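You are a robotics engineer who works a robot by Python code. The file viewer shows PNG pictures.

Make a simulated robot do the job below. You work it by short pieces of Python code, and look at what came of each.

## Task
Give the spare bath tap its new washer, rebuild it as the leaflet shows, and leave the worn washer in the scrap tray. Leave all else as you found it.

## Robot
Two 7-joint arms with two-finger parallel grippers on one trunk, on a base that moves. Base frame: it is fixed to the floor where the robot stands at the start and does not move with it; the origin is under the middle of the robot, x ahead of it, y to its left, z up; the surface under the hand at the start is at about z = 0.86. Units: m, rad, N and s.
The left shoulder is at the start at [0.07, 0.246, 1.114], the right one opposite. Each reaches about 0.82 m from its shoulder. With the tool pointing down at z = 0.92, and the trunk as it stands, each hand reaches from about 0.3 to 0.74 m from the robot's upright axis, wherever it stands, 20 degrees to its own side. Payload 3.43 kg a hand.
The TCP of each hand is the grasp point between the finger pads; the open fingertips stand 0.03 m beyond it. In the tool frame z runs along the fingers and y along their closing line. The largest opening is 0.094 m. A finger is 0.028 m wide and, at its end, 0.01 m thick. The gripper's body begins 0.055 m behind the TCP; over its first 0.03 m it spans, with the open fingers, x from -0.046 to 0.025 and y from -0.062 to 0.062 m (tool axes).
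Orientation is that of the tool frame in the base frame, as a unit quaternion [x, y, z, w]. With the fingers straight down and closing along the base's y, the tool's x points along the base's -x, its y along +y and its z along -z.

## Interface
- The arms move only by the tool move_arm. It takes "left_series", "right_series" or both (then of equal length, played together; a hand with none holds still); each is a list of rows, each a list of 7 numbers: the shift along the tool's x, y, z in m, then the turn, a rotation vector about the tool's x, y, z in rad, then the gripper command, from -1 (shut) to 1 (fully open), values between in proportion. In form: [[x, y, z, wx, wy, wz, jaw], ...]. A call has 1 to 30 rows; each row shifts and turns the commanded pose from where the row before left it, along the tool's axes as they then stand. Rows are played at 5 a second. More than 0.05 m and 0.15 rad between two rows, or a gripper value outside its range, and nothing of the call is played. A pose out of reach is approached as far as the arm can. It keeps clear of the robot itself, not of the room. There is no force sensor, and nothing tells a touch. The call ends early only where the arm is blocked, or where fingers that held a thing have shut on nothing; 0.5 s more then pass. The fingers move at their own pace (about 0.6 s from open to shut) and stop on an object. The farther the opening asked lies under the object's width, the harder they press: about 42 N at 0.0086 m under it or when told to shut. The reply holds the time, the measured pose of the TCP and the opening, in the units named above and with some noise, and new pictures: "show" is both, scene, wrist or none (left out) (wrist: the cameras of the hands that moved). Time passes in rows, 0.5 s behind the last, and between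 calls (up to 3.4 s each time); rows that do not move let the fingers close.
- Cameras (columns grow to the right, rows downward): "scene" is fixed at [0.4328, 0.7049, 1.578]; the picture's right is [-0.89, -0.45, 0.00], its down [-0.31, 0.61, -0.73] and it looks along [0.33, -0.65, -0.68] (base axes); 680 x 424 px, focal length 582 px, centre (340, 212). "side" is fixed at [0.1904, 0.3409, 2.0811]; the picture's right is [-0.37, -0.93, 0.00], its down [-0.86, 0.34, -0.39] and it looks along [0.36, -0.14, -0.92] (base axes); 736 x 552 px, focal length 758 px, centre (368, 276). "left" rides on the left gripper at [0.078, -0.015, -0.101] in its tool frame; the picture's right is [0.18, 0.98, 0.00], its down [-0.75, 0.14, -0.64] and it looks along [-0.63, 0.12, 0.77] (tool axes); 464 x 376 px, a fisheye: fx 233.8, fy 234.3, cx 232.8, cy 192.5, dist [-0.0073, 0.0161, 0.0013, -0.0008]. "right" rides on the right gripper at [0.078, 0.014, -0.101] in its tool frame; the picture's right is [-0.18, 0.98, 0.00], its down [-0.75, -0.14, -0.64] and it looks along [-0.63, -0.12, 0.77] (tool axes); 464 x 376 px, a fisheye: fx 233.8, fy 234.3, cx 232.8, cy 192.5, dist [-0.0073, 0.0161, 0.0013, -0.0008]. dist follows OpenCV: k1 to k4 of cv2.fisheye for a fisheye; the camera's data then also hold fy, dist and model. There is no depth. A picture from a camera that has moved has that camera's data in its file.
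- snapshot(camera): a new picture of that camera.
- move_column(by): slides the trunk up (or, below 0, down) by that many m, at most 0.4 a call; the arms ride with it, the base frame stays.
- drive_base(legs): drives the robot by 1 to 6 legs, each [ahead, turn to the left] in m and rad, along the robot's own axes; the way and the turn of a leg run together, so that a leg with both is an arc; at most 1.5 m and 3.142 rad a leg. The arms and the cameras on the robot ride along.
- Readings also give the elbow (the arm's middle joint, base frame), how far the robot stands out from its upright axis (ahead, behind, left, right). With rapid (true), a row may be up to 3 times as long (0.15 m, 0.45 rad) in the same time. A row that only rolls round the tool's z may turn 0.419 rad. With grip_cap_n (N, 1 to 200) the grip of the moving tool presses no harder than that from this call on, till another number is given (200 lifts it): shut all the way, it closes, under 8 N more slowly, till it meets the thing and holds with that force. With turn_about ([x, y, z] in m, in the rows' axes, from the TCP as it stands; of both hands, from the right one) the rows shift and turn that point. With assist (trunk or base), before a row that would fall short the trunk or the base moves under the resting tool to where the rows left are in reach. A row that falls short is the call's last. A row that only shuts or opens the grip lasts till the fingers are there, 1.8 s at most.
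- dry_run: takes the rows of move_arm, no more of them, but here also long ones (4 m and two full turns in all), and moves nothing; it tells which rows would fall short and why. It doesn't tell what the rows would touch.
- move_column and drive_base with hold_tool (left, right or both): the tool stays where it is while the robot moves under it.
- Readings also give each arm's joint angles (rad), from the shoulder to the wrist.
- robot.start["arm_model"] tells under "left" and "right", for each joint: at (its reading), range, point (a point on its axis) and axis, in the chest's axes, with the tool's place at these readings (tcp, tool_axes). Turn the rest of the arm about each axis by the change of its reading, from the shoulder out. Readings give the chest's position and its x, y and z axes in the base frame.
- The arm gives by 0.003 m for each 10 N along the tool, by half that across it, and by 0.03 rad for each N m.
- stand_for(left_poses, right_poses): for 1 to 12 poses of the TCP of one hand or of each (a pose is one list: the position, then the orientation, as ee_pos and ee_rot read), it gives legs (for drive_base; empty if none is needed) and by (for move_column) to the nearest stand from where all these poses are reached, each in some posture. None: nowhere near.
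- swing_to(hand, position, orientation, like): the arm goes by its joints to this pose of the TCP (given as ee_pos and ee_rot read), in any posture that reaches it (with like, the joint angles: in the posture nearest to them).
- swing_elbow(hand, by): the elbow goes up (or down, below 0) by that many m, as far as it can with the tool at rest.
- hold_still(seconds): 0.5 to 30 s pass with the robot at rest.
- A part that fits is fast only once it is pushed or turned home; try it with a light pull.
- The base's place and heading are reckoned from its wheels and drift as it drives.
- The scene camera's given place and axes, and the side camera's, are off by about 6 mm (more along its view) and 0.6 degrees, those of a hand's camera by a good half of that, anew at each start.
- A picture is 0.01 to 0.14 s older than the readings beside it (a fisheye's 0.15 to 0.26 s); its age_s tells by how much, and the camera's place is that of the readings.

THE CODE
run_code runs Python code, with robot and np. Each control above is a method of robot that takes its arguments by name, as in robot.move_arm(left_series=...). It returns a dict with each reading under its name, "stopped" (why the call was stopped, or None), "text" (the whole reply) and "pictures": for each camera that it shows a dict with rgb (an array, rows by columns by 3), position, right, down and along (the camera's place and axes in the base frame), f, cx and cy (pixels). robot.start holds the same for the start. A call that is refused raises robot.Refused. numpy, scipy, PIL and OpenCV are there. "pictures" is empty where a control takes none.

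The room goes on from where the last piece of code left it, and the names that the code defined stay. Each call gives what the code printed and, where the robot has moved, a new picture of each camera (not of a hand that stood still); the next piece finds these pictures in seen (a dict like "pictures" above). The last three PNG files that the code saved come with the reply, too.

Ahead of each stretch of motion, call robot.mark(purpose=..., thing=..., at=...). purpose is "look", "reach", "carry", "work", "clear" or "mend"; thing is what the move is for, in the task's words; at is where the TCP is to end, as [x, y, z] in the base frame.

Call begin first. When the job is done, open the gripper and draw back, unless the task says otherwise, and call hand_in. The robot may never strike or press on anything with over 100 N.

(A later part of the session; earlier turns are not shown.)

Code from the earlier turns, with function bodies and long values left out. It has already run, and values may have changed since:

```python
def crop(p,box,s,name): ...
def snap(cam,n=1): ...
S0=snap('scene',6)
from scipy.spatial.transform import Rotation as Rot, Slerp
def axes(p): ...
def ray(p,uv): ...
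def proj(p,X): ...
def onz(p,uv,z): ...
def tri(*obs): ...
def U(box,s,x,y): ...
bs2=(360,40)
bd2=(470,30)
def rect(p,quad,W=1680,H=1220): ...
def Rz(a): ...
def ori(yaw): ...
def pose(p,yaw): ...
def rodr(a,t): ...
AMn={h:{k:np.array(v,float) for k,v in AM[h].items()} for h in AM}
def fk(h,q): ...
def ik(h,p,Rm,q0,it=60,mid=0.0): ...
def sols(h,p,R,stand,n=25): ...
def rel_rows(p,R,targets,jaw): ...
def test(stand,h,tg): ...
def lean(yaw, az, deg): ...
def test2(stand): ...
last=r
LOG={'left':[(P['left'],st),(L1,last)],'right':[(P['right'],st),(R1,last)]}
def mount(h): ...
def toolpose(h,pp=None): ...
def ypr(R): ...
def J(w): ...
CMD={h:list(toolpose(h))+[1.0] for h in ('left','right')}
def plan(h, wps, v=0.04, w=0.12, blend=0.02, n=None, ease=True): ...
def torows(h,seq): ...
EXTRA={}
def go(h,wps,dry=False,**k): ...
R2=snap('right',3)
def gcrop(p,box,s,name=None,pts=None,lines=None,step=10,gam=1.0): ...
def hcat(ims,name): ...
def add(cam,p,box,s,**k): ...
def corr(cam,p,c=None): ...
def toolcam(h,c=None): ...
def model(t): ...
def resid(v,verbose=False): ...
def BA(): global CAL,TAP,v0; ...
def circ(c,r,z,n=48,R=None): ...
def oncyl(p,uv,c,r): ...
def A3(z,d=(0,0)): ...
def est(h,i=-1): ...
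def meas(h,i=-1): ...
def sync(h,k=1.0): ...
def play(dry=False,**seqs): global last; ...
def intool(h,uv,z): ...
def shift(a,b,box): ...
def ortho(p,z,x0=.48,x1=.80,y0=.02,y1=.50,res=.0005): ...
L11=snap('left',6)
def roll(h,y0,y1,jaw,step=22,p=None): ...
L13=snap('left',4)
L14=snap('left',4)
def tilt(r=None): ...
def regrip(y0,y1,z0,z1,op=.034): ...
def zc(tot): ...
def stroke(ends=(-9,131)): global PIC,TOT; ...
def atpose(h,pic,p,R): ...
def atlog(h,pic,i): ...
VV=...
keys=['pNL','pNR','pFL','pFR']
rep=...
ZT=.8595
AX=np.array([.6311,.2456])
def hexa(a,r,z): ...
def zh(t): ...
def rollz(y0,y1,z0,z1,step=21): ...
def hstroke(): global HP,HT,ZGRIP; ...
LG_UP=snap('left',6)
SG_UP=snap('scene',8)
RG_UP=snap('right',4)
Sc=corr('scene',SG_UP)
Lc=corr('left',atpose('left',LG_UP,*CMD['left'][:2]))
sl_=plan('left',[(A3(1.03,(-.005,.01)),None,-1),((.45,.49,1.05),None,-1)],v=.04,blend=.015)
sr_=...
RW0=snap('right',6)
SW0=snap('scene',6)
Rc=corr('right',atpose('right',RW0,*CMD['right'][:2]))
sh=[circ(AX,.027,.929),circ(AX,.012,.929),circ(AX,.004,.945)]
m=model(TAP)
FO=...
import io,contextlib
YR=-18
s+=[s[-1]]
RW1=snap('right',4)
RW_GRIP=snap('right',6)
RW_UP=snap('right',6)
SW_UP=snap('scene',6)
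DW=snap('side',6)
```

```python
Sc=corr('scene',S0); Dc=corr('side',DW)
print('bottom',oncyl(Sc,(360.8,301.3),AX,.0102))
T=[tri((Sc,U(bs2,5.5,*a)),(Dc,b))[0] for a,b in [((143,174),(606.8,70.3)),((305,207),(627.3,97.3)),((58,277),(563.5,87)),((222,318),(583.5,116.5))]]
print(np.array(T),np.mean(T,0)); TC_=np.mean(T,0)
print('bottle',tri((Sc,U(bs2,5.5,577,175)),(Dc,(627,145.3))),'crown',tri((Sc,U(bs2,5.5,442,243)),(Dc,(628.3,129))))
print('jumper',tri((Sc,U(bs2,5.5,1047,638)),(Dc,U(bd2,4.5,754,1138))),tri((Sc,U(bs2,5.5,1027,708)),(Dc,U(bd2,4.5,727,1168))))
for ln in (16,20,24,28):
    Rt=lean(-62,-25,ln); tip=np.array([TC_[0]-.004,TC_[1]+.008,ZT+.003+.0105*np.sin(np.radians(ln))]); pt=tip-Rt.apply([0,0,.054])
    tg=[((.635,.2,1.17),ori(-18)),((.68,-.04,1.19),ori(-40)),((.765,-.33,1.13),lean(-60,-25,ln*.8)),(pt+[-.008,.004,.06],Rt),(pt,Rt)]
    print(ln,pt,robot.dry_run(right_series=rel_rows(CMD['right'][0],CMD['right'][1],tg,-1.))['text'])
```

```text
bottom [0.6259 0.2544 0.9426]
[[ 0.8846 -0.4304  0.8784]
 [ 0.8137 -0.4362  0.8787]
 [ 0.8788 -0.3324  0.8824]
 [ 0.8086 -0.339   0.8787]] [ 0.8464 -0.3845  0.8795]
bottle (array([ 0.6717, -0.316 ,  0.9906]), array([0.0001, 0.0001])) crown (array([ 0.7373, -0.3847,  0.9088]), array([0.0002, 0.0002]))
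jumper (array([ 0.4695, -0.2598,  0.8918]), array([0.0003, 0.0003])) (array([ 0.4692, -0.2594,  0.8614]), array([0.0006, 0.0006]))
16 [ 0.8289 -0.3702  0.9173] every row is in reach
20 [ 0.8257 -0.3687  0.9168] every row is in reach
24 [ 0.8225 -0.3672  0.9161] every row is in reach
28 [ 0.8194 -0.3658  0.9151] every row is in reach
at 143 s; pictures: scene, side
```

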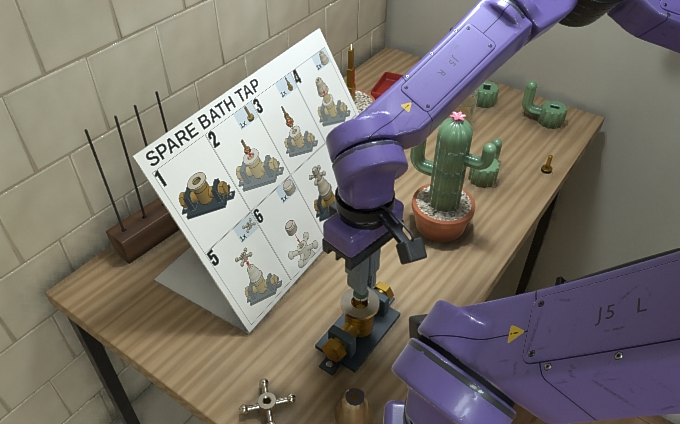

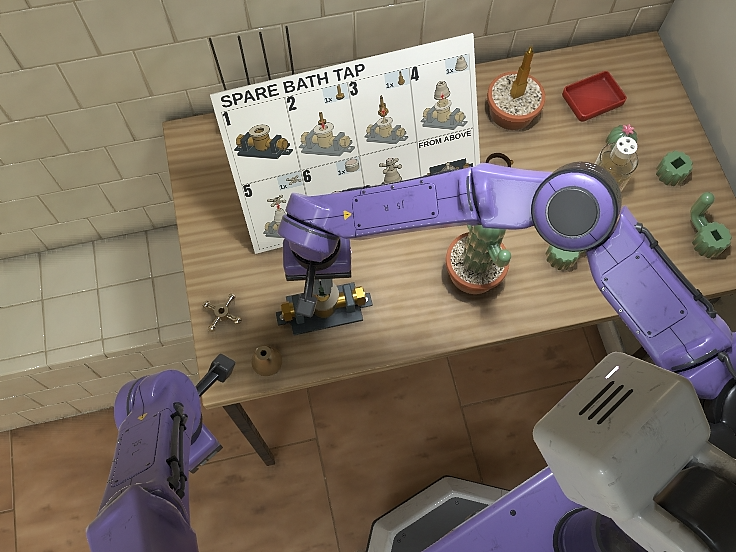

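```python
ln=18; Rt=lean(-64,-25,ln); tip=np.array([.843,-.381,ZT+.003+.0105*np.sin(np.radians(ln))]); pt=tip-Rt.apply([0,0,.0535])
s=plan('right',[(A3(1.07),None,-1),((.64,.17,1.18),ori(-22),-1),((.68,-.04,1.195),ori(-42),-1),((.775,-.335,1.135),lean(-62,-25,15),-1),(pt+[-.012,.005,.11],Rt,-1),(pt+[-.002,.001,.035],Rt,-1)],v=.045,blend=.025)
print([p.round(3) for p,_,_ in s if -.1<p[1]<.1])
play(dry=True,right=s)
robot.mark(purpose='carry',thing='worn washer',at=list(pt))
play(right=s); print(tilt(),last['left_ee_pos'],last['left_finger_gap'])
RT0=snap('right',4)
Rc=corr('right',atpose('right',RT0,*meas('right')))
gcrop(RT0,(130,40,340,240),5,'a.png',lines=[proj(Rc,np.array([T[0],T[1],T[3],T[2],T[0]]))],pts=proj(Rc,tip))
```

```text
[array([0.654, 0.098, 1.185]), array([0.662, 0.056, 1.188]), array([0.67 , 0.013, 1.191]), array([ 0.679, -0.03 ,  1.193]), array([ 0.69 , -0.071,  1.188])]
23 rows: every row is in reach
right # 7 n 23 at [ 0.8263 -0.374   0.9522] err mm [ 0.3 -1.   0.5] fk [-0.2 -1.7  0.9] ypr [-65.15 -16.13  -7.91] gap 0.0066 
    q [1.663, 0.803, 0.745, 0.576, 1.881, 1.103, -2.48] elb [ 0.46 -0.26  1.22] trunk [-0.804, 0.036]
3.0 [0.4506, 0.4887, 1.05] 0.0296
at 148 s; pictures: scene, right, side, a.png
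```

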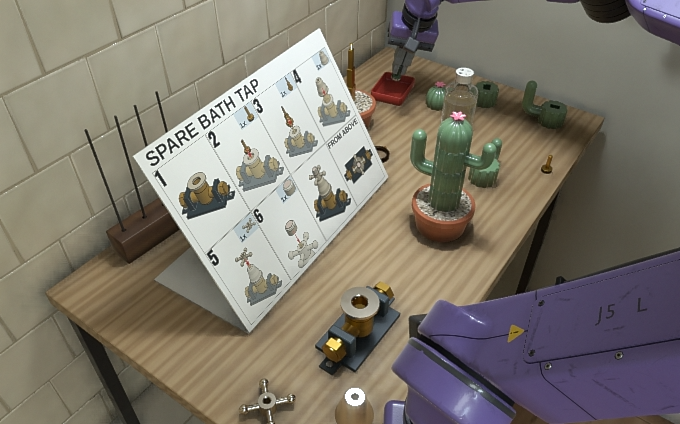

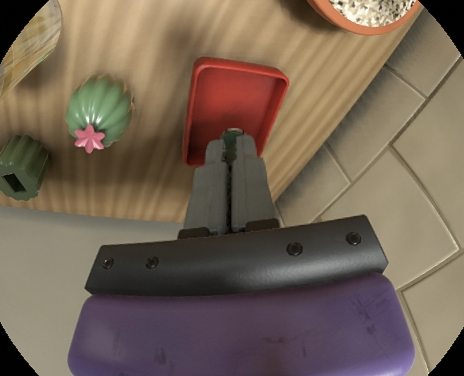

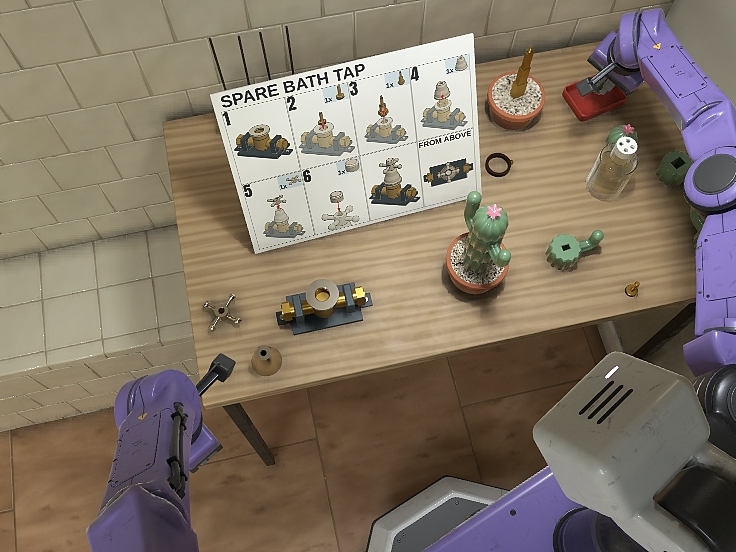

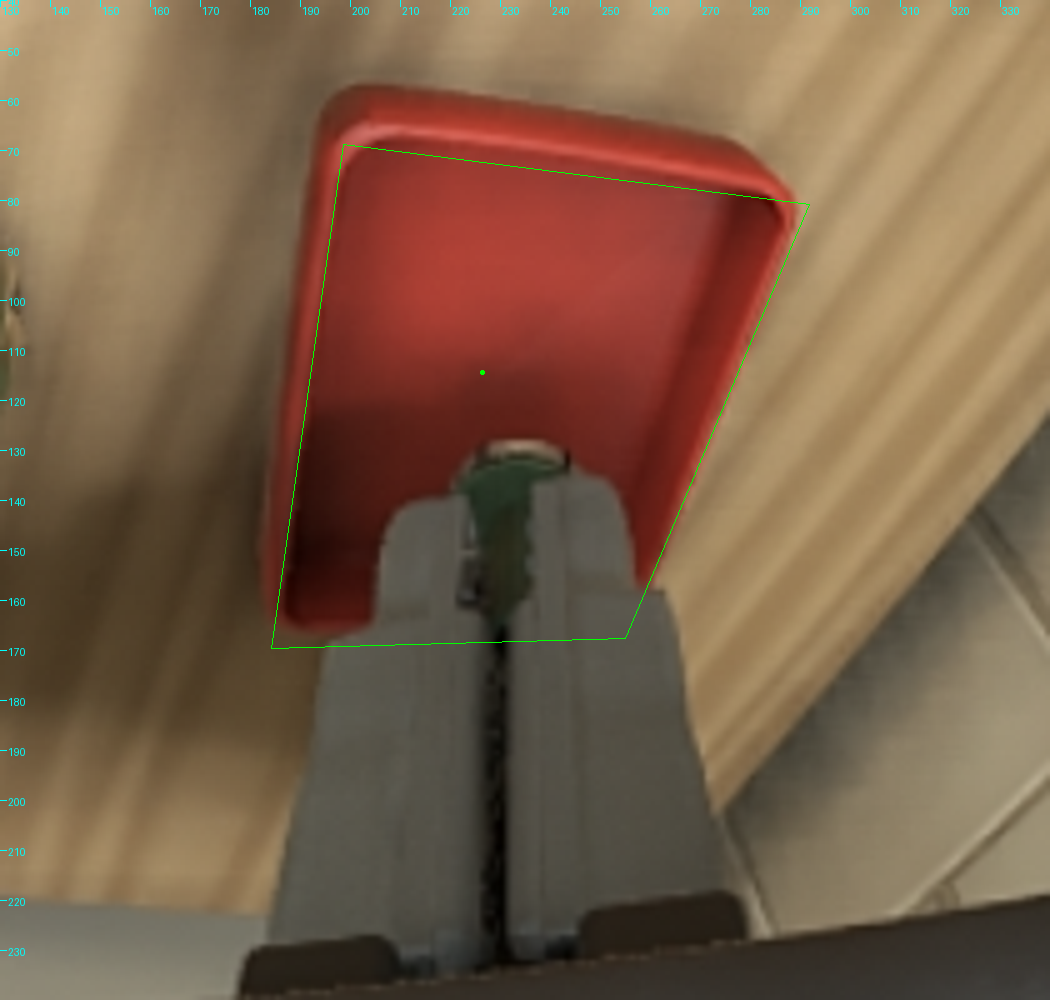

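```python
pt2=pt+[.004,.001,0]
s=plan('right',[(pt2,Rt,-1)],v=.012); s+=[s[-1]]
play(dry=True,right=s); play(right=s); print(tilt())
robot.mark(purpose='clear',thing='worn washer',at=list(pt2))
play(right=[(pt2,Rt,J(.024)),(pt2,Rt,J(.024))])
RT1=snap('right',4)
gcrop(RT1,(160,60,310,210),5,'a.png')
NJ=np.array([.4693,-.2596])
def N3(z,d=(0,0)): return np.array([NJ[0]+d[0],NJ[1]+d[1],z])
for yw in (-70,-80):
    sN=plan('right',[(pt2+[-.008,.003,.06],Rt,None),((.77,-.35,1.09),lean(-66,-25,12),J(.03)),((.60,-.29,1.085),ori(-70),None),(N3(1.02,(.012,-.003)),ori(yw),J(.034)),(N3(.95),ori(yw),None)],v=.045,blend=.022)
    play(dry=True,right=sN)
print([p.round(3) for p,_,_ in sN])
```

```text
6 rows: every row is in reach
right # 8 n 6 at [ 0.8303 -0.374   0.917 ] err mm [-1.7 -0.9  0.3] fk [-2.  -1.8  0.8] ypr [-65.13 -16.16  -7.87] gap 0.0066 
    q [1.471, 0.7, 0.829, 0.33, 1.97, 1.115, -2.59] elb [ 0.47 -0.24  1.18] trunk [-0.804, 0.036]
2.0
right # 9 n 2 at [ 0.8315 -0.3744  0.917 ] err mm [-0.5 -1.3  0.3] fk [-0.8 -1.3  1.5] ypr [-65.14 -16.14  -7.89] gap 0.0237 
    q [1.456, 0.684, 0.836, 0.293, 1.979, 1.129, -2.611] elb [ 0.47 -0.23  1.18] trunk [-0.804, 0.036]
15 rows: every row is in reach
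15 rows: every row is in reach
[array([ 0.829, -0.372,  0.936]), array([ 0.821, -0.369,  0.977]), array([ 0.805, -0.363,  1.016]), array([ 0.787, -0.356,  1.054]), array([ 0.763, -0.348,  1.083]), array([ 0.726, -0.335,  1.089]), array([ 0.686, -0.32 ,  1.088]), array([ 0.646, -0.306,  1.086]), array([ 0.606, -0.293,  1.082]), array([ 0.568, -0.283,  1.067]), array([ 0.531, -0.274,  1.047]), array([ 0.496, -0.266,  1.025]), array([ 0.477, -0.262,  0.992]), array([ 0.471, -0.26 ,  0.963]), array([ 0.469, -0.26 ,  0.95 ])]
at 151 s; pictures: scene, right, side, a.png
```

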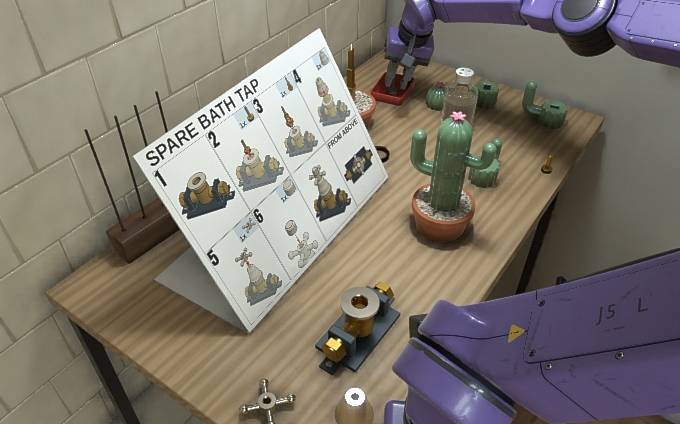

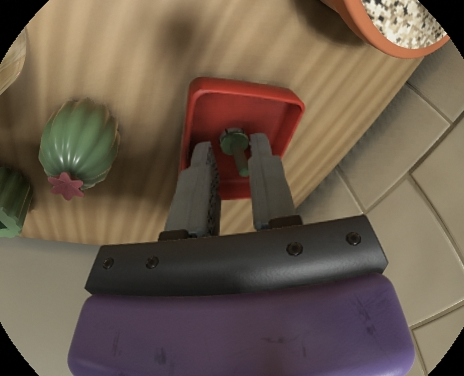

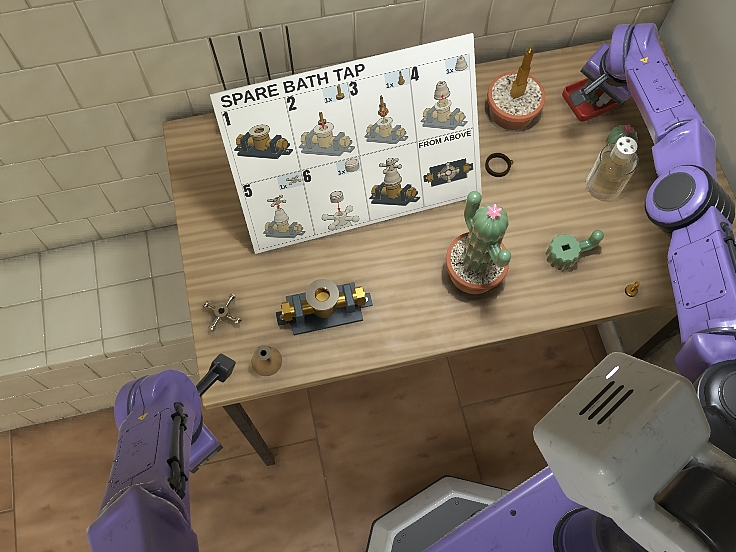

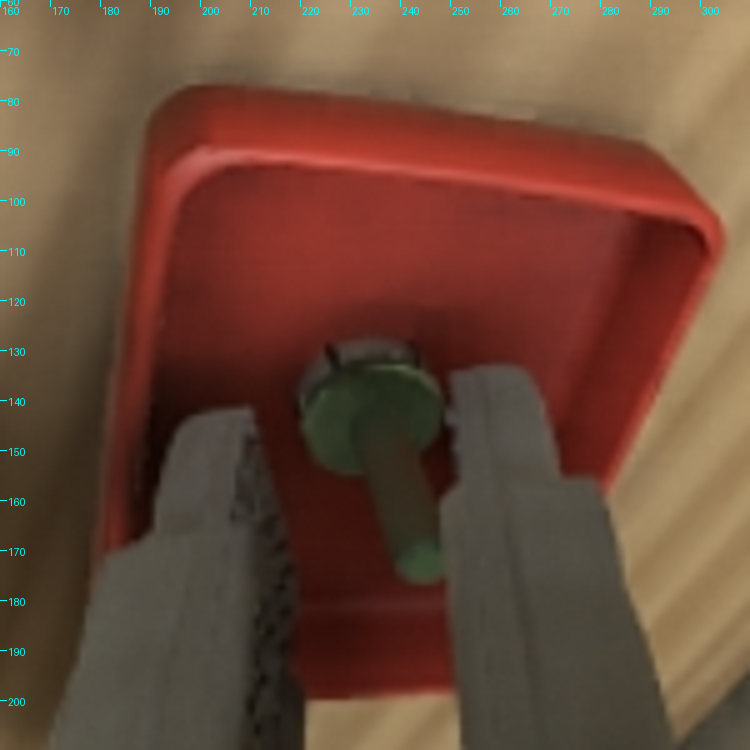

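```python
Sc=corr('scene',S0)
for uv in [(657,12),(679,16),(679,2)]:
    o,d=ray(Sc,uv); print(uv,[(o+d*(y-o[1])/d[1]).round(3) for y in (-.42,-.46,-.50)])
hcat([gcrop(S0,(620,0,680,50),8),gcrop(L11,(364,200,464,376),4),gcrop(L14,(0,260,100,376),5)],'a.png')
gcrop(L13,(0,0,464,376),2.5,'b.png',step=50)
```

```text
(657, 12) [array([ 0.377, -0.42 ,  1.131]), array([ 0.375, -0.46 ,  1.115]), array([ 0.374, -0.5  ,  1.099])]
(679, 16) [array([ 0.342, -0.42 ,  1.131]), array([ 0.339, -0.46 ,  1.115]), array([ 0.336, -0.5  ,  1.099])]
(679, 2) [array([ 0.35 , -0.42 ,  1.154]), array([ 0.347, -0.46 ,  1.139]), array([ 0.345, -0.5  ,  1.124])]
at 151 s; pictures: a.png, b.png
```

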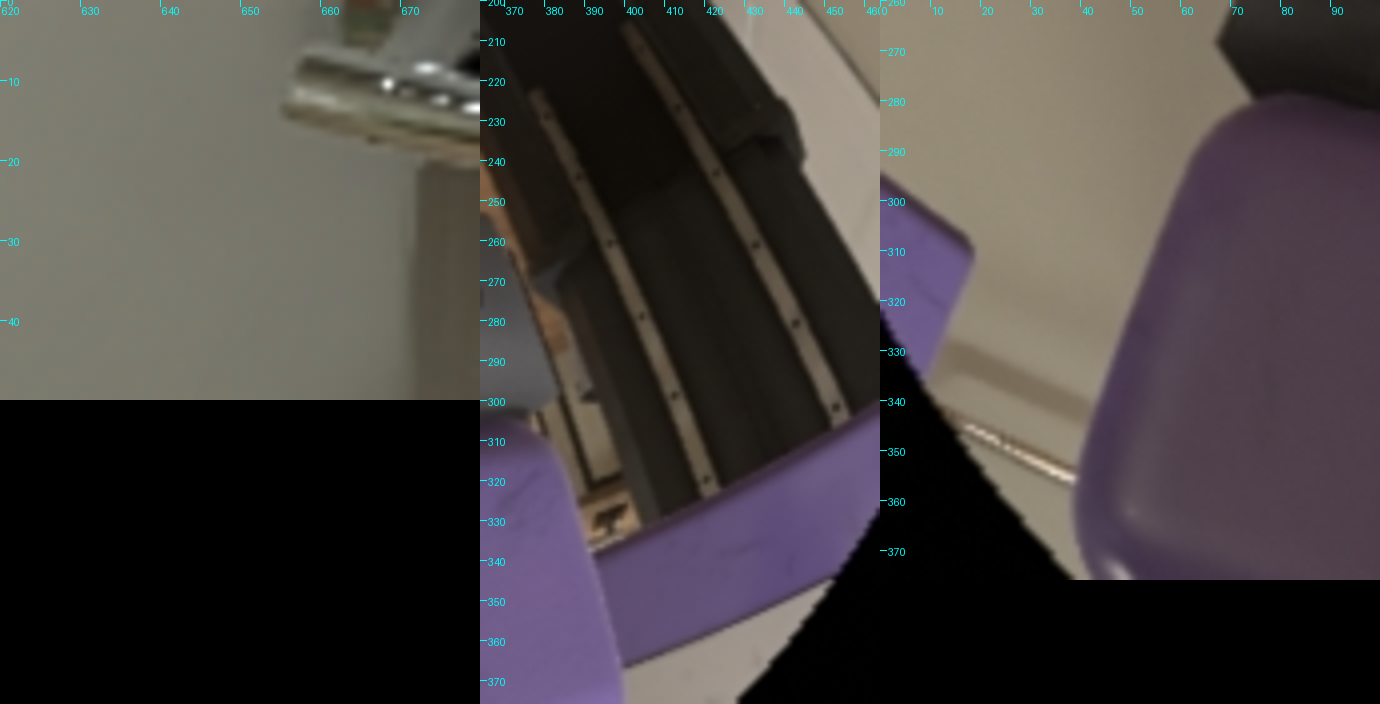

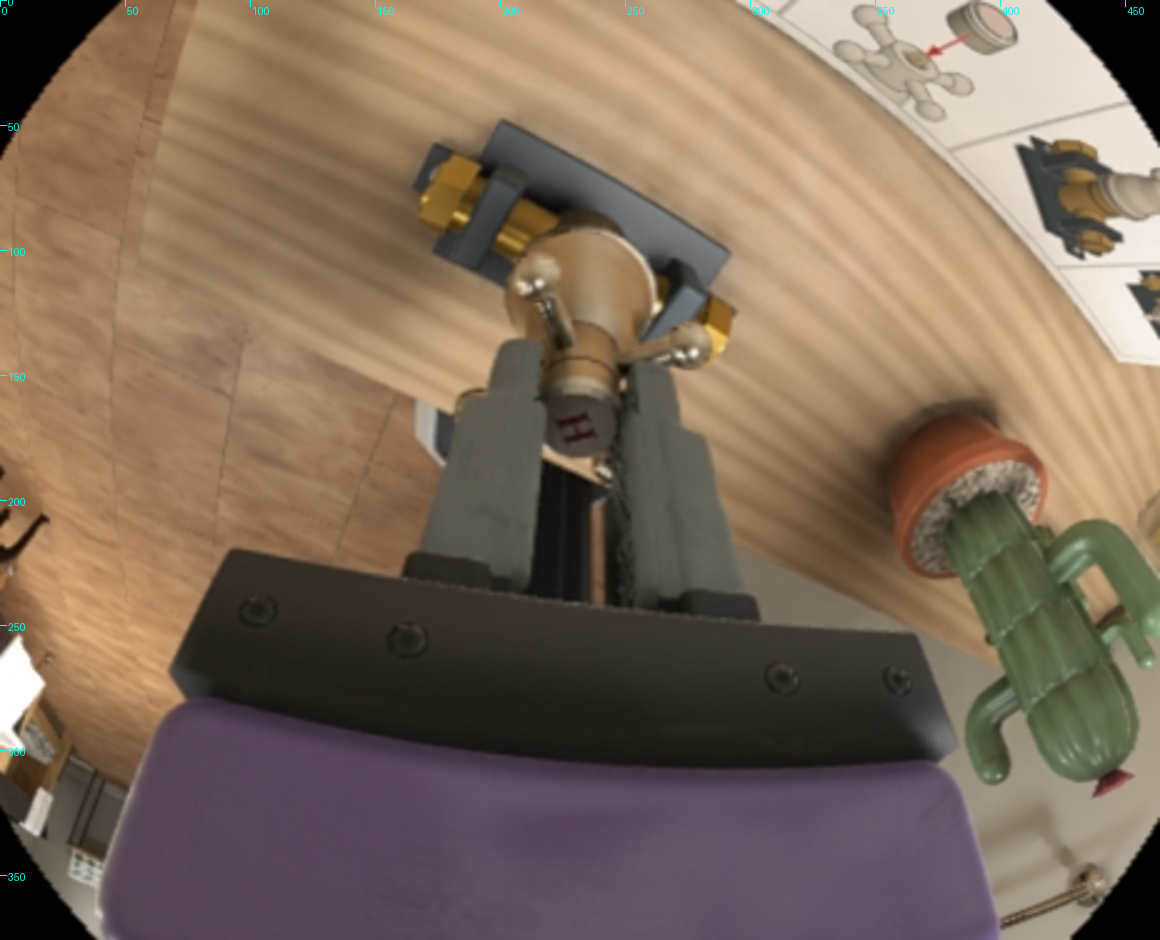

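```python
E=tri((Sc,(661,11)),(corr('left',VV['L13']),(436,355))); print(E); E=E[0]
def railclear(e):
    d=np.array([-.988,.153,0]); v=np.array(e)-E; t=max(v@d,0); return np.linalg.norm(v-t*d)
sN=plan('right',[(pt2+[0,0,.04],Rt,J(.026)),((.775,-.352,1.075),lean(-66,-25,13),J(.03)),((.63,-.30,1.07),ori(-68),None),(N3(.985,(.02,-.005)),ori(-74),J(.034)),(N3(.945),ori(-74),None)],v=.04,blend=.018)
print([p.round(3) for p,_,_ in sN]); play(dry=True,right=sN)
robot.mark(purpose='reach',thing='new washer',at=list(N3(.913)))
i1=next(i for i,x in enumerate(sN) if x[0][0]<.59)+1
play(right=sN[:i1]); print(railclear(last['right_elbow']),last['stands out'])
```

```text
(array([ 0.3713, -0.457 ,  1.1208]), array([0.0021, 0.0021]))
[array([ 0.832, -0.373,  0.933]), array([ 0.825, -0.37 ,  0.969]), array([ 0.81 , -0.365,  1.003]), array([ 0.794, -0.359,  1.036]), array([ 0.776, -0.352,  1.065]), array([ 0.746, -0.342,  1.074]), array([ 0.711, -0.329,  1.073]), array([ 0.676, -0.316,  1.072]), array([ 0.641, -0.304,  1.069]), array([ 0.608, -0.295,  1.057]), array([ 0.577, -0.287,  1.038]), array([ 0.546, -0.279,  1.019]), array([ 0.514, -0.271,  1.   ]), array([ 0.487, -0.264,  0.977]), array([ 0.474, -0.261,  0.955]), array([ 0.469, -0.26 ,  0.945])]
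16 rows: every row is in reach
STOPPED time: 153.5
left_ee_pos: [0.4493, 0.4889, 1.0509]
left_ee_rot: [0.826, -0.564, 0.001, 0.001]
left_finger_gap: 0.0296
left_joint angles: [2.866, 0.34, -0.052, 2.19, -0.279, -0.817, 2.22]
left_elbow: [0.212, 0.4896, 1.478]
right_ee_pos: [0.5964, -0.2896, 1.0492]
right_ee_rot: [0.566, 0.824, 0.006, 0.004]
right_finger_gap: 0.0297
right_joint angles: [2.854, 1.749, 0.442, 1.866, 0.684, 2.178, -2.309]
right_elbow: [0.2781, -0.3896, 1.1783]
right joints allow a turn about the tool's z of: [5.236, -0.698]
trunk travel left (down, up): [-0.806, 0.034]
robot x, y, heading: [0.0994, 0.1193, 0.174]
stands out: [0.47, 0.272, 0.409, 0.596]
chest position: [0.1012, 0.1214, 1.2245]
chest axes: [[0.9848, 0.1739, -0.0004], [-0.1739, 0.9848, -0.0004], [0.0003, 0.0004, 1.0]]
stopped in row 11 (right hand): the arm was blocked; the commanded pose is now the measured one
right # 10 n 11 at [ 0.596  -0.2896  1.0494] err mm [19.2 -3.  11.6] fk [18.9 -3.1 11.7] ypr [-68.88  -0.73   0.21] gap 0.0297 
    q [2.854, 1.749, 0.442, 1.866, 0.684, 2.178, -2.309] elb [ 0.28 -0.39  1.18] trunk [-0.806, 0.034]
Traceback (most recent call last):
  File "code58", line 9, in <module>
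    play(right=sN[:i1]); print(railclear(last['right_elbow']),last['stands out'])
    ~~~~^^^^^^^^^^^^^^^
  File "code20", line 19, in play
    if r['stopped']: raise RuntimeError(r['stopped'])
                     ^^^^^^^^^^^^^^^^^^^^^^^^^^^^^^^^
RuntimeError: stopped in row 11 (right hand): the arm was blocked; the commanded pose is now the measured one
at 153 s; pictures: scene, right, side
```

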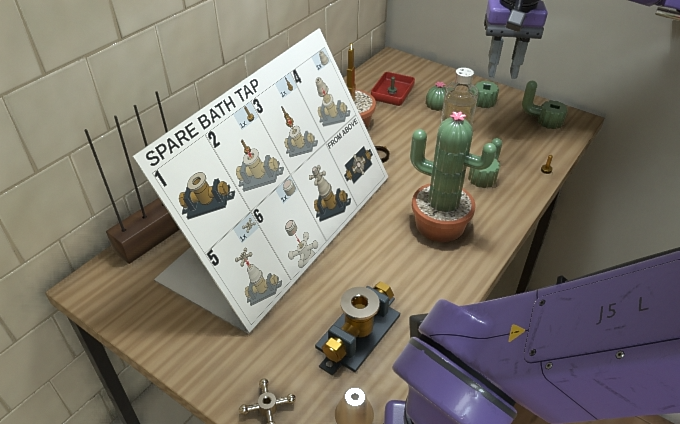

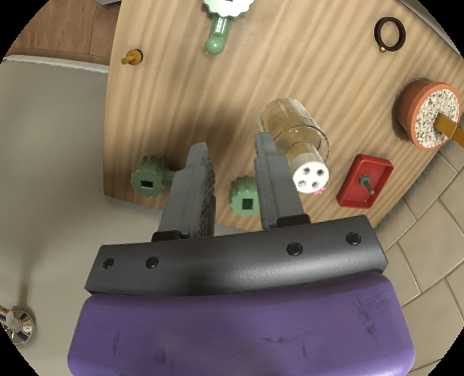

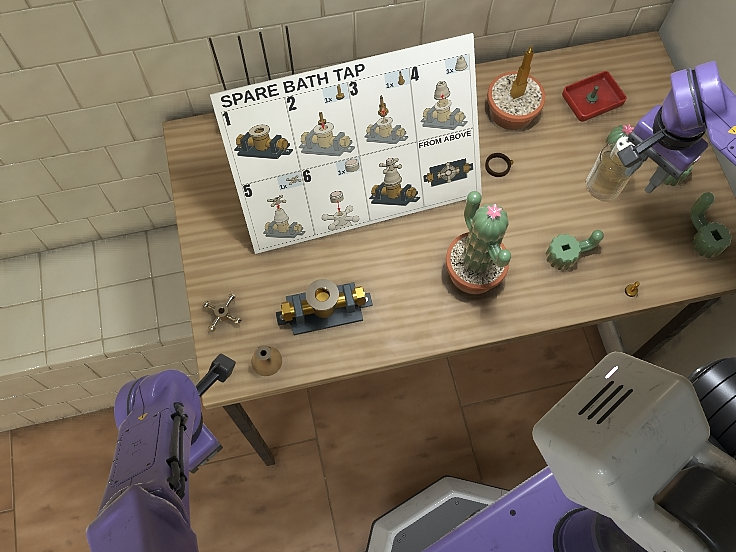

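```python
sync('right')
cpos=np.array([.1012,.1208,1.2248]); Bh=Rz(np.degrees(.175))
def manifold(h,p,R,q0,n=60):
    pl=Bh.inv().apply(np.array(p)-cpos); Rl=(Bh.inv()*R).as_matrix(); q0,e=ik(h,pl,Rl,q0,200); out=[]
    lo,hi=AMn[h]['range'].T
    for sg in (1,-1):
        q=q0.copy(); prev=None; seq=[]
        for i in range(n):
            P_,R_,pts,axs=fk(h,q); Jm=np.r_[np.cross(axs,P_-pts).T,axs.T]; nv=np.linalg.svd(Jm)[2][-1]
            if prev is None:
                dz=fk(h,q+1e-3*nv)[2][3][2]-pts[3][2]; nv*=sg*np.sign(dz)
            elif nv@prev<0: nv=-nv
            prev=nv; seq.append((q.copy(),Bh.apply(pts[3])+cpos))
            q2=q+.08*nv
            if (q2<lo).any() or (q2>hi).any(): break
            q,e=ik(h,pl,Rl,q2)
        out.append(seq)
    return out
qn=last['right_joint angles']
for p,yw in [(CMD['right'][0],-69),((.60,-.285,1.0),-69),((.54,-.277,.99),-72),(N3(.95),-74),(N3(.913),-74)]:
    up,dn=manifold('right',p,ori(yw),qn); print(np.round(p,3))
    for q,e in up[::5]+[up[-1]]: print('   ',q.round(2),e.round(3),round(railclear(e),3))
```

```text
[ 0.596 -0.29   1.049]
    [ 2.87  1.73  0.41  1.85  0.71  2.16 -2.3 ] [ 0.28  -0.39   1.186] 0.083
    [ 2.59  1.67  0.64  1.85  0.82  2.07 -2.24] [ 0.278 -0.393  1.204] 0.097
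    [ 2.31  1.64  0.91  1.85  0.87  2.03 -2.21] [ 0.278 -0.393  1.213] 0.104
    [ 2.02  1.63  1.18  1.85  0.9   2.   -2.2 ] [ 0.277 -0.393  1.219] 0.109
    [ 1.73  1.63  1.46  1.85  0.92  1.98 -2.18] [ 0.277 -0.394  1.224] 0.114
    [ 1.44  1.63  1.73  1.85  0.95  1.96 -2.17] [ 0.277 -0.394  1.228] 0.117
    [ 1.16  1.63  2.01  1.85  0.97  1.94 -2.16] [ 0.277 -0.394  1.233] 0.122
    [ 0.87  1.64  2.28  1.85  1.    1.91 -2.15] [ 0.277 -0.393  1.239] 0.127
    [ 0.58  1.67  2.55  1.85  1.06  1.86 -2.13] [ 0.277 -0.393  1.249] 0.137
    [ 0.58  1.67  2.55  1.85  1.06  1.86 -2.13] [ 0.277 -0.393  1.249] 0.137
[ 0.6   -0.285  1.   ]
    [ 2.92  1.75  0.24  1.84  0.74  2.   -2.2 ] [ 0.281 -0.388  1.175] 0.076
    [ 2.67  1.65  0.42  1.84  0.89  1.87 -2.12] [ 0.282 -0.392  1.202] 0.096
    [ 2.38  1.62  0.69  1.84  0.94  1.83 -2.1 ] [ 0.282 -0.392  1.212] 0.104
    [ 2.1   1.61  0.96  1.84  0.96  1.81 -2.09] [ 0.283 -0.392  1.217] 0.108
    [ 1.81  1.6   1.24  1.84  0.98  1.79 -2.08] [ 0.283 -0.392  1.22 ] 0.111
    [ 1.52  1.6   1.52  1.84  0.99  1.78 -2.08] [ 0.283 -0.392  1.222] 0.113
    [ 1.24  1.6   1.8   1.84  1.    1.77 -2.07] [ 0.284 -0.392  1.225] 0.116
    [ 0.95  1.61  2.08  1.84  1.02  1.76 -2.06] [ 0.284 -0.392  1.228] 0.118
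    [ 0.67  1.62  2.36  1.84  1.04  1.74 -2.06] [ 0.284 -0.392  1.231] 0.122
    [ 0.49  1.63  2.52  1.84  1.06  1.72 -2.05] [ 0.285 -0.392  1.235] 0.125
[ 0.54  -0.277  0.99 ]
    [ 2.65  2.04  0.59  2.08  0.4   2.28 -2.32] [ 0.227 -0.377  1.111] 0.058
    [ 2.46  1.93  0.71  2.08  0.61  2.1  -2.17] [ 0.226 -0.389  1.145] 0.051
    [ 2.2   1.86  0.9   2.08  0.76  1.95 -2.07] [ 0.226 -0.396  1.175] 0.066
    [ 1.93  1.81  1.13  2.08  0.87  1.85 -2.01] [ 0.228 -0.399  1.198] 0.085
    [ 1.64  1.79  1.38  2.08  0.95  1.77 -1.97] [ 0.23  -0.4    1.217] 0.102
    [ 1.35  1.79  1.63  2.08  1.02  1.69 -1.93] [ 0.232 -0.4    1.234] 0.118
    [ 1.06  1.8   1.89  2.08  1.09  1.62 -1.9 ] [ 0.235 -0.399  1.251] 0.135
    [ 0.77  1.83  2.13  2.08  1.18  1.53 -1.87] [ 0.24  -0.396  1.271] 0.156
    [ 0.49  1.89  2.35  2.08  1.29  1.42 -1.83] [ 0.246 -0.389  1.298] 0.184
    [ 0.24  2.01  2.52  2.08  1.45  1.26 -1.8 ] [ 0.258 -0.376  1.334] 0.222
    [ 0.19  2.03  2.55  2.08  1.49  1.23 -1.8 ] [ 0.262 -0.372  1.342] 0.231
[ 0.469 -0.26   0.95 ]
    [ 2.43  2.31  0.7   2.31  0.23  2.29 -2.32] [ 0.153 -0.351  1.073] 0.086
    [ 2.27  2.2   0.78  2.31  0.45  2.09 -2.14] [ 0.154 -0.371  1.11 ] 0.053
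    [ 2.06  2.1   0.91  2.31  0.63  1.91 -2.  ] [ 0.158 -0.386  1.15 ] 0.048
    [ 1.81  2.02  1.09  2.31  0.78  1.75 -1.89] [ 0.165 -0.394  1.187] 0.073
    [ 1.54  1.98  1.3   2.31  0.9   1.61 -1.8 ] [ 0.174 -0.398  1.219] 0.102
    [ 1.26  1.96  1.53  2.31  1.    1.49 -1.74] [ 0.183 -0.398  1.249] 0.131
    [ 0.98  1.97  1.76  2.31  1.1   1.37 -1.68] [ 0.194 -0.396  1.277] 0.16
    [ 0.7   2.    1.98  2.31  1.21  1.24 -1.63] [ 0.208 -0.389  1.306] 0.19
    [ 0.43  2.07  2.18  2.31  1.33  1.09 -1.58] [ 0.226 -0.377  1.339] 0.226
    [ 0.18  2.18  2.34  2.31  1.49  0.91 -1.55] [ 0.25  -0.356  1.375] 0.267
    [-0.03  2.33  2.45  2.31  1.71  0.71 -1.56] [ 0.279 -0.325  1.409] 0.31
    [-0.18  2.47  2.5   2.31  1.97  0.53 -1.65] [ 0.308 -0.289  1.433] 0.349
    [-0.25  2.55  2.52  2.31  2.15  0.45 -1.74] [ 0.323 -0.27   1.442] 0.367
[ 0.469 -0.26   0.913]
    [ 2.44  2.35  0.61  2.27  0.21  2.17 -2.28] [ 0.146 -0.342  1.062] 0.098
    [ 2.29  2.22  0.67  2.27  0.42  1.98 -2.1 ] [ 0.151 -0.366  1.102] 0.059
    [ 2.09  2.09  0.78  2.27  0.61  1.79 -1.94] [ 0.16  -0.384  1.144] 0.046
    [ 1.84  2.    0.95  2.27  0.75  1.63 -1.82] [ 0.172 -0.395  1.182] 0.068
    [ 1.57  1.94  1.16  2.27  0.86  1.5  -1.74] [ 0.184 -0.399  1.213] 0.096
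    [ 1.29  1.91  1.39  2.27  0.95  1.39 -1.68] [ 0.196 -0.4    1.239] 0.121
    [ 1.    1.9   1.63  2.27  1.04  1.29 -1.62] [ 0.208 -0.398  1.262] 0.145
    [ 0.72  1.92  1.87  2.27  1.12  1.18 -1.57] [ 0.222 -0.394  1.285] 0.169
    [ 0.43  1.97  2.1   2.27  1.21  1.06 -1.52] [ 0.238 -0.387  1.311] 0.196
    [ 0.16  2.05  2.3   2.27  1.33  0.91 -1.47] [ 0.26  -0.373  1.34 ] 0.229
    [-0.08  2.18  2.45  2.27  1.49  0.73 -1.43] [ 0.29  -0.349  1.372] 0.269
    [-0.27  2.34  2.53  2.27  1.72  0.52 -1.44] [ 0.323 -0.314  1.4  ] 0.31
    [-0.37  2.45  2.56  2.27  1.94  0.39 -1.53] [ 0.346 -0.286  1.414] 0.337
at 153 s; pictures: none, as the robot has not moved
```

```python
def W(h,q):
    P_,R_,pts,_=fk(h,q); return Bh.apply(P_)+cpos,Bh*Rot.from_matrix(R_),Bh.apply(pts)+cpos
def ikw(h,p,R,q0,it=100): return ik(h,Bh.inv().apply(np.array(p)-cpos),(Bh.inv()*R).as_matrix(),q0,it)
up,dn=manifold('right',N3(.97),ori(-74),[2.7,.6,-.5,2.3,2.6,.4,-2.3])
al=dn[::-1]+up
for q,e in al[::4]: print(q.round(2),e.round(3),round(railclear(e),3))
def sim(h,q,seq,p0,R0):
    out=[]
    for p,R,_ in seq:
        sl=Slerp([0,1],Rot.concatenate([R0,R]))
        for s in (.25,.5,.75,1): q,e=ikw(h,p0+(p-p0)*s,sl(s),q)
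        p0,R0=p,R; out.append((p,q.copy(),W(h,q)[2][3],e))
    return out
o=sim('right',LOG['right'][9][1]['right_joint angles'],sN[:10],pt2,Rt); print('check model',o[-1][1].round(2),o[-1][2].round(3))
```

```text
[ 2.97  0.56 -0.64  2.33  2.19  0.52 -1.82] [ 0.306 -0.265  1.453] 0.378
[ 2.89  0.47 -0.64  2.33  2.43  0.44 -1.98] [ 0.322 -0.241  1.461] 0.398
[ 2.84  0.4  -0.64  2.33  2.68  0.4  -2.16] [ 0.335 -0.22   1.465] 0.413
[ 2.8   0.36 -0.64  2.33  2.85  0.38 -2.31] [ 0.343 -0.206  1.467] 0.423
check model [ 2.96  1.64  0.29  1.79  0.82  2.09 -2.27] [ 0.289 -0.39   1.208]
at 153 s; pictures: none, as the robot has not moved
```

```python
for z in (.955,.913):
    up,dn=manifold('right',N3(z),ori(-74),[2.7,.6,-.5,2.3,2.6,.4,-2.3]); al=dn[::-1]+up; print(z)
    for q,e in al[::6]: print('  ',q.round(2),e.round(3))
qt,e=ikw('right',N3(.955),ori(-74),[2.85,.55,-.62,2.31,2.2,.45,-1.85]); print(qt,e)
for s in np.linspace(0,1,11):
    p,R,pts=W('right',np.array(qn)*(1-s)+qt*s); print(round(s,1),'tcp',p.round(3),'tip',(p+R.apply([0,0,.03])).round(3),'cam',(p+R.apply([.078,.014,-.101])).round(2),'elb',pts[3].round(2),round(railclear(pts[3]),3))
sv=list(CMD['right']); CMD['right']=[N3(.955),ori(-74),-1.]
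seq=plan('right',[(N3(.913),None,None)],v=.02); CMD['right']=list(seq[-1])
back=[(N3(.965),None,None),((.555,-.268,1.015),ori(-70),None),((.64,-.24,1.11),ori(-60),None),((.67,-.13,1.19),ori(-48),None),((.66,.06,1.195),ori(-30),None),((.636,.21,1.14),ori(-18),None),(A3(1.06),None,None),(A3(.996),None,None)]
seq+=plan('right',back,v=.04,blend=.02); CMD['right']=sv
for p,q,el,e in sim('right',qt,seq,N3(.955),ori(-74)): print(p.round(3),q.round(2),el.round(2),round(railclear(el),3),round(e,4))
```

```text
0.955
   [ 2.96  0.64 -0.64  2.32  2.02  0.53 -1.68] [ 0.307 -0.284  1.438]
   [ 2.85  0.51 -0.62  2.32  2.38  0.4  -1.91] [ 0.333 -0.248  1.451]
   [ 2.78  0.43 -0.62  2.32  2.68  0.35 -2.14] [ 0.348 -0.224  1.456]
0.913
   [ 2.97  0.89 -0.64  2.26  1.6   0.62 -1.43] [ 0.306 -0.333  1.387]
   [ 2.78  0.7  -0.58  2.27  1.91  0.4  -1.51] [ 0.343 -0.29   1.413]
   [ 2.68  0.58 -0.57  2.27  2.27  0.28 -1.74] [ 0.367 -0.257  1.423]
   [ 2.62  0.5  -0.57  2.27  2.64  0.22 -2.03] [ 0.381 -0.236  1.426]
[ 2.8857  0.5573 -0.6283  2.3152  2.2367  0.4416 -1.8095] 1.1003458389933124e-05
0.0 tcp [ 0.595 -0.29   1.05 ] tip [ 0.595 -0.29   1.02 ] cam [ 0.58 -0.21  1.15] elb [ 0.28 -0.39  1.18] 0.079
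0.1 tcp [ 0.598 -0.263  1.041] tip [ 0.599 -0.264  1.011] cam [ 0.57 -0.19  1.14] elb [ 0.29 -0.39  1.21] 0.104
0.2 tcp [ 0.595 -0.238  1.027] tip [ 0.595 -0.239  0.997] cam [ 0.56 -0.16  1.13] elb [ 0.3  -0.39  1.24] 0.132
0.3 tcp [ 0.584 -0.218  1.011] tip [ 0.583 -0.219  0.981] cam [ 0.54 -0.15  1.11] elb [ 0.31 -0.38  1.27] 0.162
0.4 tcp [ 0.567 -0.205  0.993] tip [ 0.566 -0.205  0.963] cam [ 0.53 -0.14  1.1 ] elb [ 0.31 -0.37  1.3 ] 0.193
0.5 tcp [ 0.548 -0.198  0.977] tip [ 0.545 -0.197  0.947] cam [ 0.51 -0.13  1.08] elb [ 0.32 -0.36  1.33] 0.224
0.6 tcp [ 0.527 -0.197  0.964] tip [ 0.524 -0.196  0.934] cam [ 0.5  -0.13  1.07] elb [ 0.32 -0.35  1.36] 0.255
0.7 tcp [ 0.507 -0.203  0.954] tip [ 0.504 -0.202  0.924] cam [ 0.48 -0.14  1.06] elb [ 0.32 -0.33  1.38] 0.286
0.8 tcp [ 0.491 -0.216  0.949] tip [ 0.488 -0.214  0.919] cam [ 0.47 -0.15  1.06] elb [ 0.33 -0.31  1.41] 0.317
0.9 tcp [ 0.478 -0.235  0.949] tip [ 0.476 -0.233  0.919] cam [ 0.47 -0.16  1.05] elb [ 0.33 -0.29  1.43] 0.347
1.0 tcp [ 0.469 -0.26   0.955] tip [ 0.469 -0.26   0.925] cam [ 0.46 -0.18  1.06] elb [ 0.32 -0.26  1.45] 0.376
[ 0.469 -0.26   0.948] [ 2.86  0.56 -0.62  2.31  2.23  0.42 -1.79] [ 0.33 -0.26  1.44] 0.373 0.0
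[ 0.469 -0.26   0.933] [ 2.79  0.58 -0.6   2.29  2.23  0.36 -1.75] [ 0.35 -0.26  1.43] 0.367 0.0001
[ 0.469 -0.26   0.918] [ 2.71  0.59 -0.58  2.27  2.22  0.31 -1.71] [ 0.36 -0.26  1.43] 0.36 0.0001
[ 0.469 -0.26   0.913] [ 2.69  0.59 -0.57  2.26  2.22  0.29 -1.7 ] [ 0.36 -0.26  1.42] 0.358 0.0
[ 0.469 -0.26   0.931] [ 2.77  0.58 -0.6   2.29  2.23  0.35 -1.74] [ 0.35 -0.26  1.43] 0.366 0.0001
[ 0.478 -0.26   0.965] [ 2.91  0.56 -0.62  2.29  2.24  0.5  -1.84] [ 0.32 -0.26  1.45] 0.377 0.0
[ 0.508 -0.263  0.987] [ 2.95  0.58 -0.56  2.21  2.25  0.64 -1.93] [ 0.31 -0.27  1.45] 0.375 0.0
[ 0.541 -0.266  1.008] [ 2.93  0.59 -0.48  2.1   2.26  0.77 -2.02] [ 0.32 -0.27  1.45] 0.371 0.0
[ 0.57  -0.263  1.033] [ 2.92  0.6  -0.41  2.    2.27  0.9  -2.11] [ 0.32 -0.27  1.45] 0.372 0.0
[ 0.596 -0.254  1.061] [ 2.9   0.58 -0.33  1.91  2.27  1.02 -2.19] [ 0.32 -0.26  1.45] 0.377 0.0
[ 0.622 -0.246  1.09 ] [ 2.87  0.57 -0.25  1.81  2.27  1.14 -2.29] [ 0.33 -0.25  1.45] 0.381 0.0
[ 0.641 -0.229  1.116] [ 2.84  0.54 -0.18  1.73  2.28  1.23 -2.36] [ 0.34 -0.24  1.45] 0.389 0.0
[ 0.651 -0.2    1.139] [ 2.83  0.5  -0.1   1.69  2.29  1.3  -2.39] [ 0.34 -0.23  1.46] 0.402 0.0002
[ 0.66  -0.168  1.162] [ 2.81  0.45 -0.03  1.65  2.3   1.37 -2.43] [ 0.35 -0.21  1.46] 0.414 0.0002
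[ 0.667 -0.136  1.183] [ 2.79  0.4   0.05  1.6   2.31  1.43 -2.47] [ 0.35 -0.2   1.47] 0.427 0.0002
[ 0.668 -0.1    1.191] [ 2.77  0.36  0.12  1.59  2.33  1.45 -2.48] [ 0.36 -0.18  1.47] 0.438 0.0001
[ 0.666 -0.06   1.192] [ 2.74  0.31  0.19  1.58  2.35  1.45 -2.47] [ 0.36 -0.17  1.47] 0.45 0.0002
[ 0.664 -0.021  1.193] [ 2.71  0.26  0.26  1.56  2.36  1.46 -2.46] [ 0.37 -0.15  1.47] 0.462 0.0002
[0.662 0.018 1.194] [ 2.67  0.2   0.33  1.52  2.38  1.47 -2.47] [ 0.37 -0.13  1.47] 0.474 0.0002
[0.659 0.057 1.193] [ 2.63  0.14  0.39  1.48  2.39  1.48 -2.47] [ 0.38 -0.11  1.46] 0.486 0.0002
[0.654 0.094 1.182] [ 2.59  0.08  0.44  1.44  2.41  1.46 -2.46] [ 0.39 -0.09  1.46] 0.497 0.0002
[0.649 0.131 1.169] [ 2.54  0.02  0.49  1.4   2.43  1.44 -2.44] [ 0.39 -0.07  1.45] 0.508 0.0002
[0.643 0.168 1.155] [ 2.49 -0.05  0.53  1.35  2.43  1.43 -2.43] [ 0.4  -0.05  1.44] 0.519 0.0002
[0.637 0.202 1.139] [ 2.43 -0.12  0.57  1.28  2.44  1.42 -2.43] [ 0.41 -0.02  1.42] 0.529 0.0002
[0.634 0.223 1.109] [ 2.36 -0.18  0.57  1.25  2.45  1.37 -2.38] [ 0.41 -0.01  1.41] 0.535 0.0001
[0.632 0.239 1.073] [ 2.29 -0.22  0.57  1.22  2.46  1.3  -2.33] [0.42 0.01 1.39] 0.539 0.0001
[0.631 0.245 1.035] [ 2.21 -0.25  0.55  1.2   2.46  1.23 -2.28] [0.43 0.02 1.37] 0.539 0.0001
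[0.631 0.246 1.008] [ 2.16 -0.27  0.53  1.2   2.46  1.17 -2.26] [0.44 0.02 1.36] 0.537 0.0001
[0.631 0.246 0.996] [ 2.13 -0.27  0.52  1.19  2.46  1.15 -2.24] [0.44 0.02 1.35] 0.537 0.0
at 153 s; pictures: none, as the robot has not moved
```

```python
pS=np.array([.484,-.266,.962]); qt,e=ikw('right',pS,ori(-74),[2.85,.53,-.58,2.27,2.33,.47,-1.93]); print(qt,e)
for s in np.linspace(0,1,6):
    p,R,pts=W('right',np.array(qn)*(1-s)+qt*s); print((p+R.apply([0,0,.03])).round(3),(p+R.apply([.078,.014,-.101])).round(2))
robot.mark(purpose='mend',thing='new washer',at=list(pS))
r=robot.swing_to(hand='right',position=[float(a) for a in pS],orientation=[float(a) for a in ori(-74).as_quat()],like=[float(a) for a in qt]); last=r; print(r['text'])
RN0=snap('right',6); LOG['right'].append(({k:v for k,v in RN0.items() if k!='rgb'},{k:v for k,v in r.items() if k!='pictures'}))
CMD['right']=[pS,ori(-74),CMD['right'][2]]; p,R=meas('right'); print(p,ypr(R))
SN0=snap('scene',6)
Rc=corr('right',atpose('right',RN0,p,R))
hcat([gcrop(RN0,(170,70,290,190),6,lines=[proj(Rc,circ(NJ,.0105,ZT+.007)),proj(Rc,circ(NJ,.004,ZT+.036))]),gcrop(SN0,(515,110,585,190),9)],'a.png')
```

```text
[ 2.8681  0.5393 -0.6109  2.264   2.3457  0.4771 -1.922 ] 9.225960891313511e-07
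[ 0.595 -0.29   1.02 ] [ 0.58 -0.21  1.15]
[ 0.593 -0.239  0.998] [ 0.56 -0.17  1.13]
[ 0.564 -0.205  0.966] [ 0.53 -0.14  1.1 ]
[ 0.525 -0.196  0.938] [ 0.5  -0.14  1.08]
[ 0.495 -0.216  0.925] [ 0.48 -0.15  1.06]
[ 0.484 -0.266  0.932] [ 0.48 -0.19  1.06]
time: 156.1
left_ee_pos: [0.4492, 0.4886, 1.051]
left_ee_rot: [0.826, -0.564, 0.001, 0.0]
left_finger_gap: 0.0296
left_joint angles: [2.862, 0.342, -0.052, 2.19, -0.279, -0.815, 2.22]
left_elbow: [0.2159, 0.4912, 1.4794]
right_ee_pos: [0.4828, -0.2669, 0.9614]
right_ee_rot: [0.602, 0.798, 0.003, -0.002]
right_finger_gap: 0.0297
right_joint angles: [2.887, 0.56, -0.62, 2.264, 2.307, 0.489, -1.904]
right_elbow: [0.3254, -0.2611, 1.4474]
trunk travel left (down, up): [-0.806, 0.034]
robot x, y, heading: [0.0995, 0.1193, 0.174]
stands out: [0.462, 0.272, 0.408, 0.504]
chest position: [0.102, 0.1203, 1.2263]
chest axes: [[0.9847, 0.1742, -0.0002], [-0.1742, 0.9847, 0.0001], [0.0003, -0.0001, 1.0]]
[ 0.4838 -0.2672  0.9617] [-74.0413  -0.0629   0.3186]
at 156 s; pictures: scene, right, side, a.png
```

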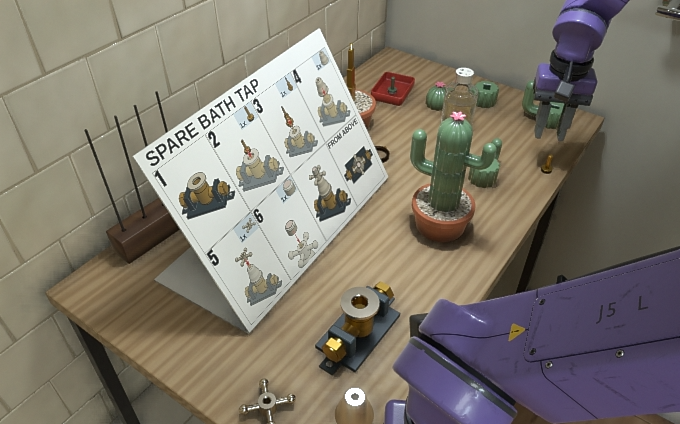

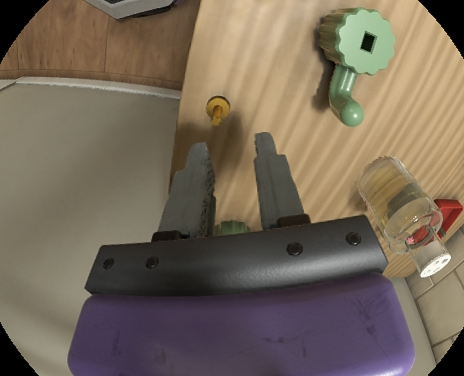

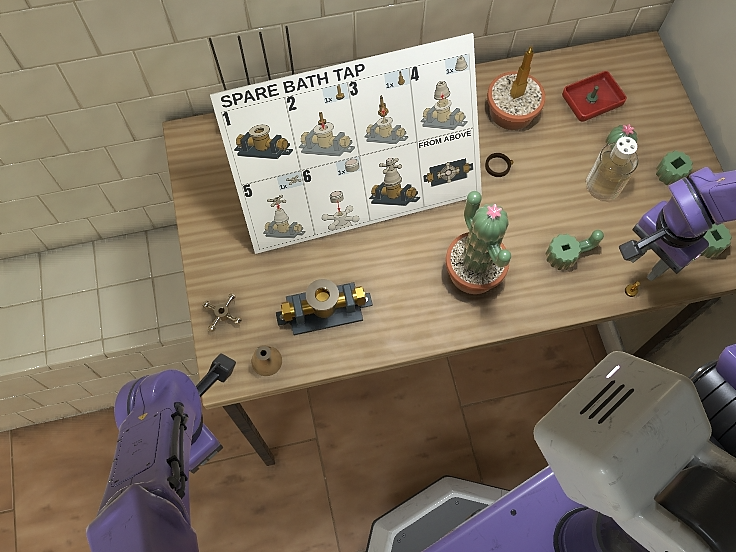

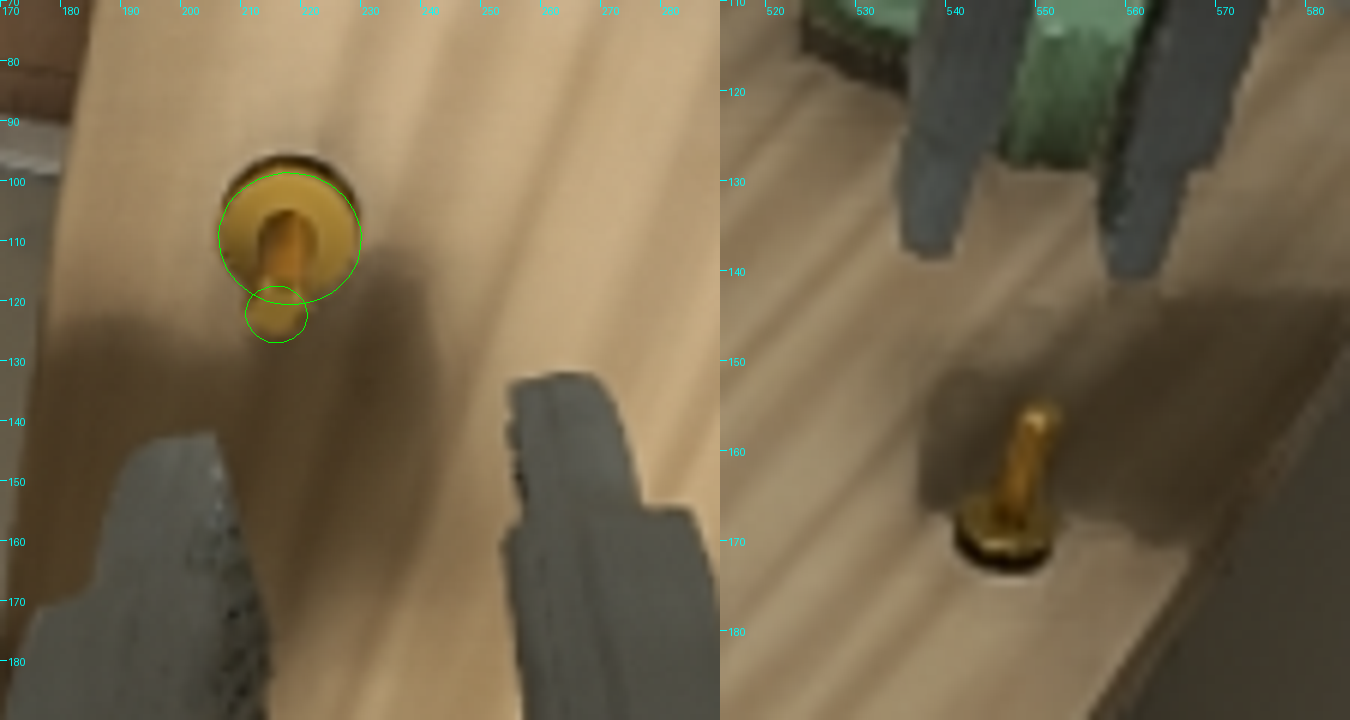

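```python
sync('right',.7)
robot.mark(purpose='reach',thing='new washer',at=list(N3(.9135)))
s=plan('right',[(N3(.94),ori(-74),J(.028)),(N3(.9135),None,J(.024))],v=.016,blend=.005); s+=[s[-1]]
play(dry=True,right=s); play(right=s)
RN1=snap('right',6)
hcat([gcrop(p,(205,120,265,185),11,step=5) for p in (RW1,RN1)],'a.png')
```

```text
6 rows: every row is in reach
right # 12 n 6 at [ 0.4696 -0.2587  0.9131] err mm [ 0.3  0.9 -0.4] fk [ 0.6  0.9 -1.2] ypr [-73.91  -0.09  -0.21] gap 0.0233 
    q [2.674, 0.572, -0.569, 2.269, 2.269, 0.269, -1.723] elb [ 0.37 -0.26  1.42] trunk [-0.806, 0.034]
at 157 s; pictures: scene, right, side, a.png
```

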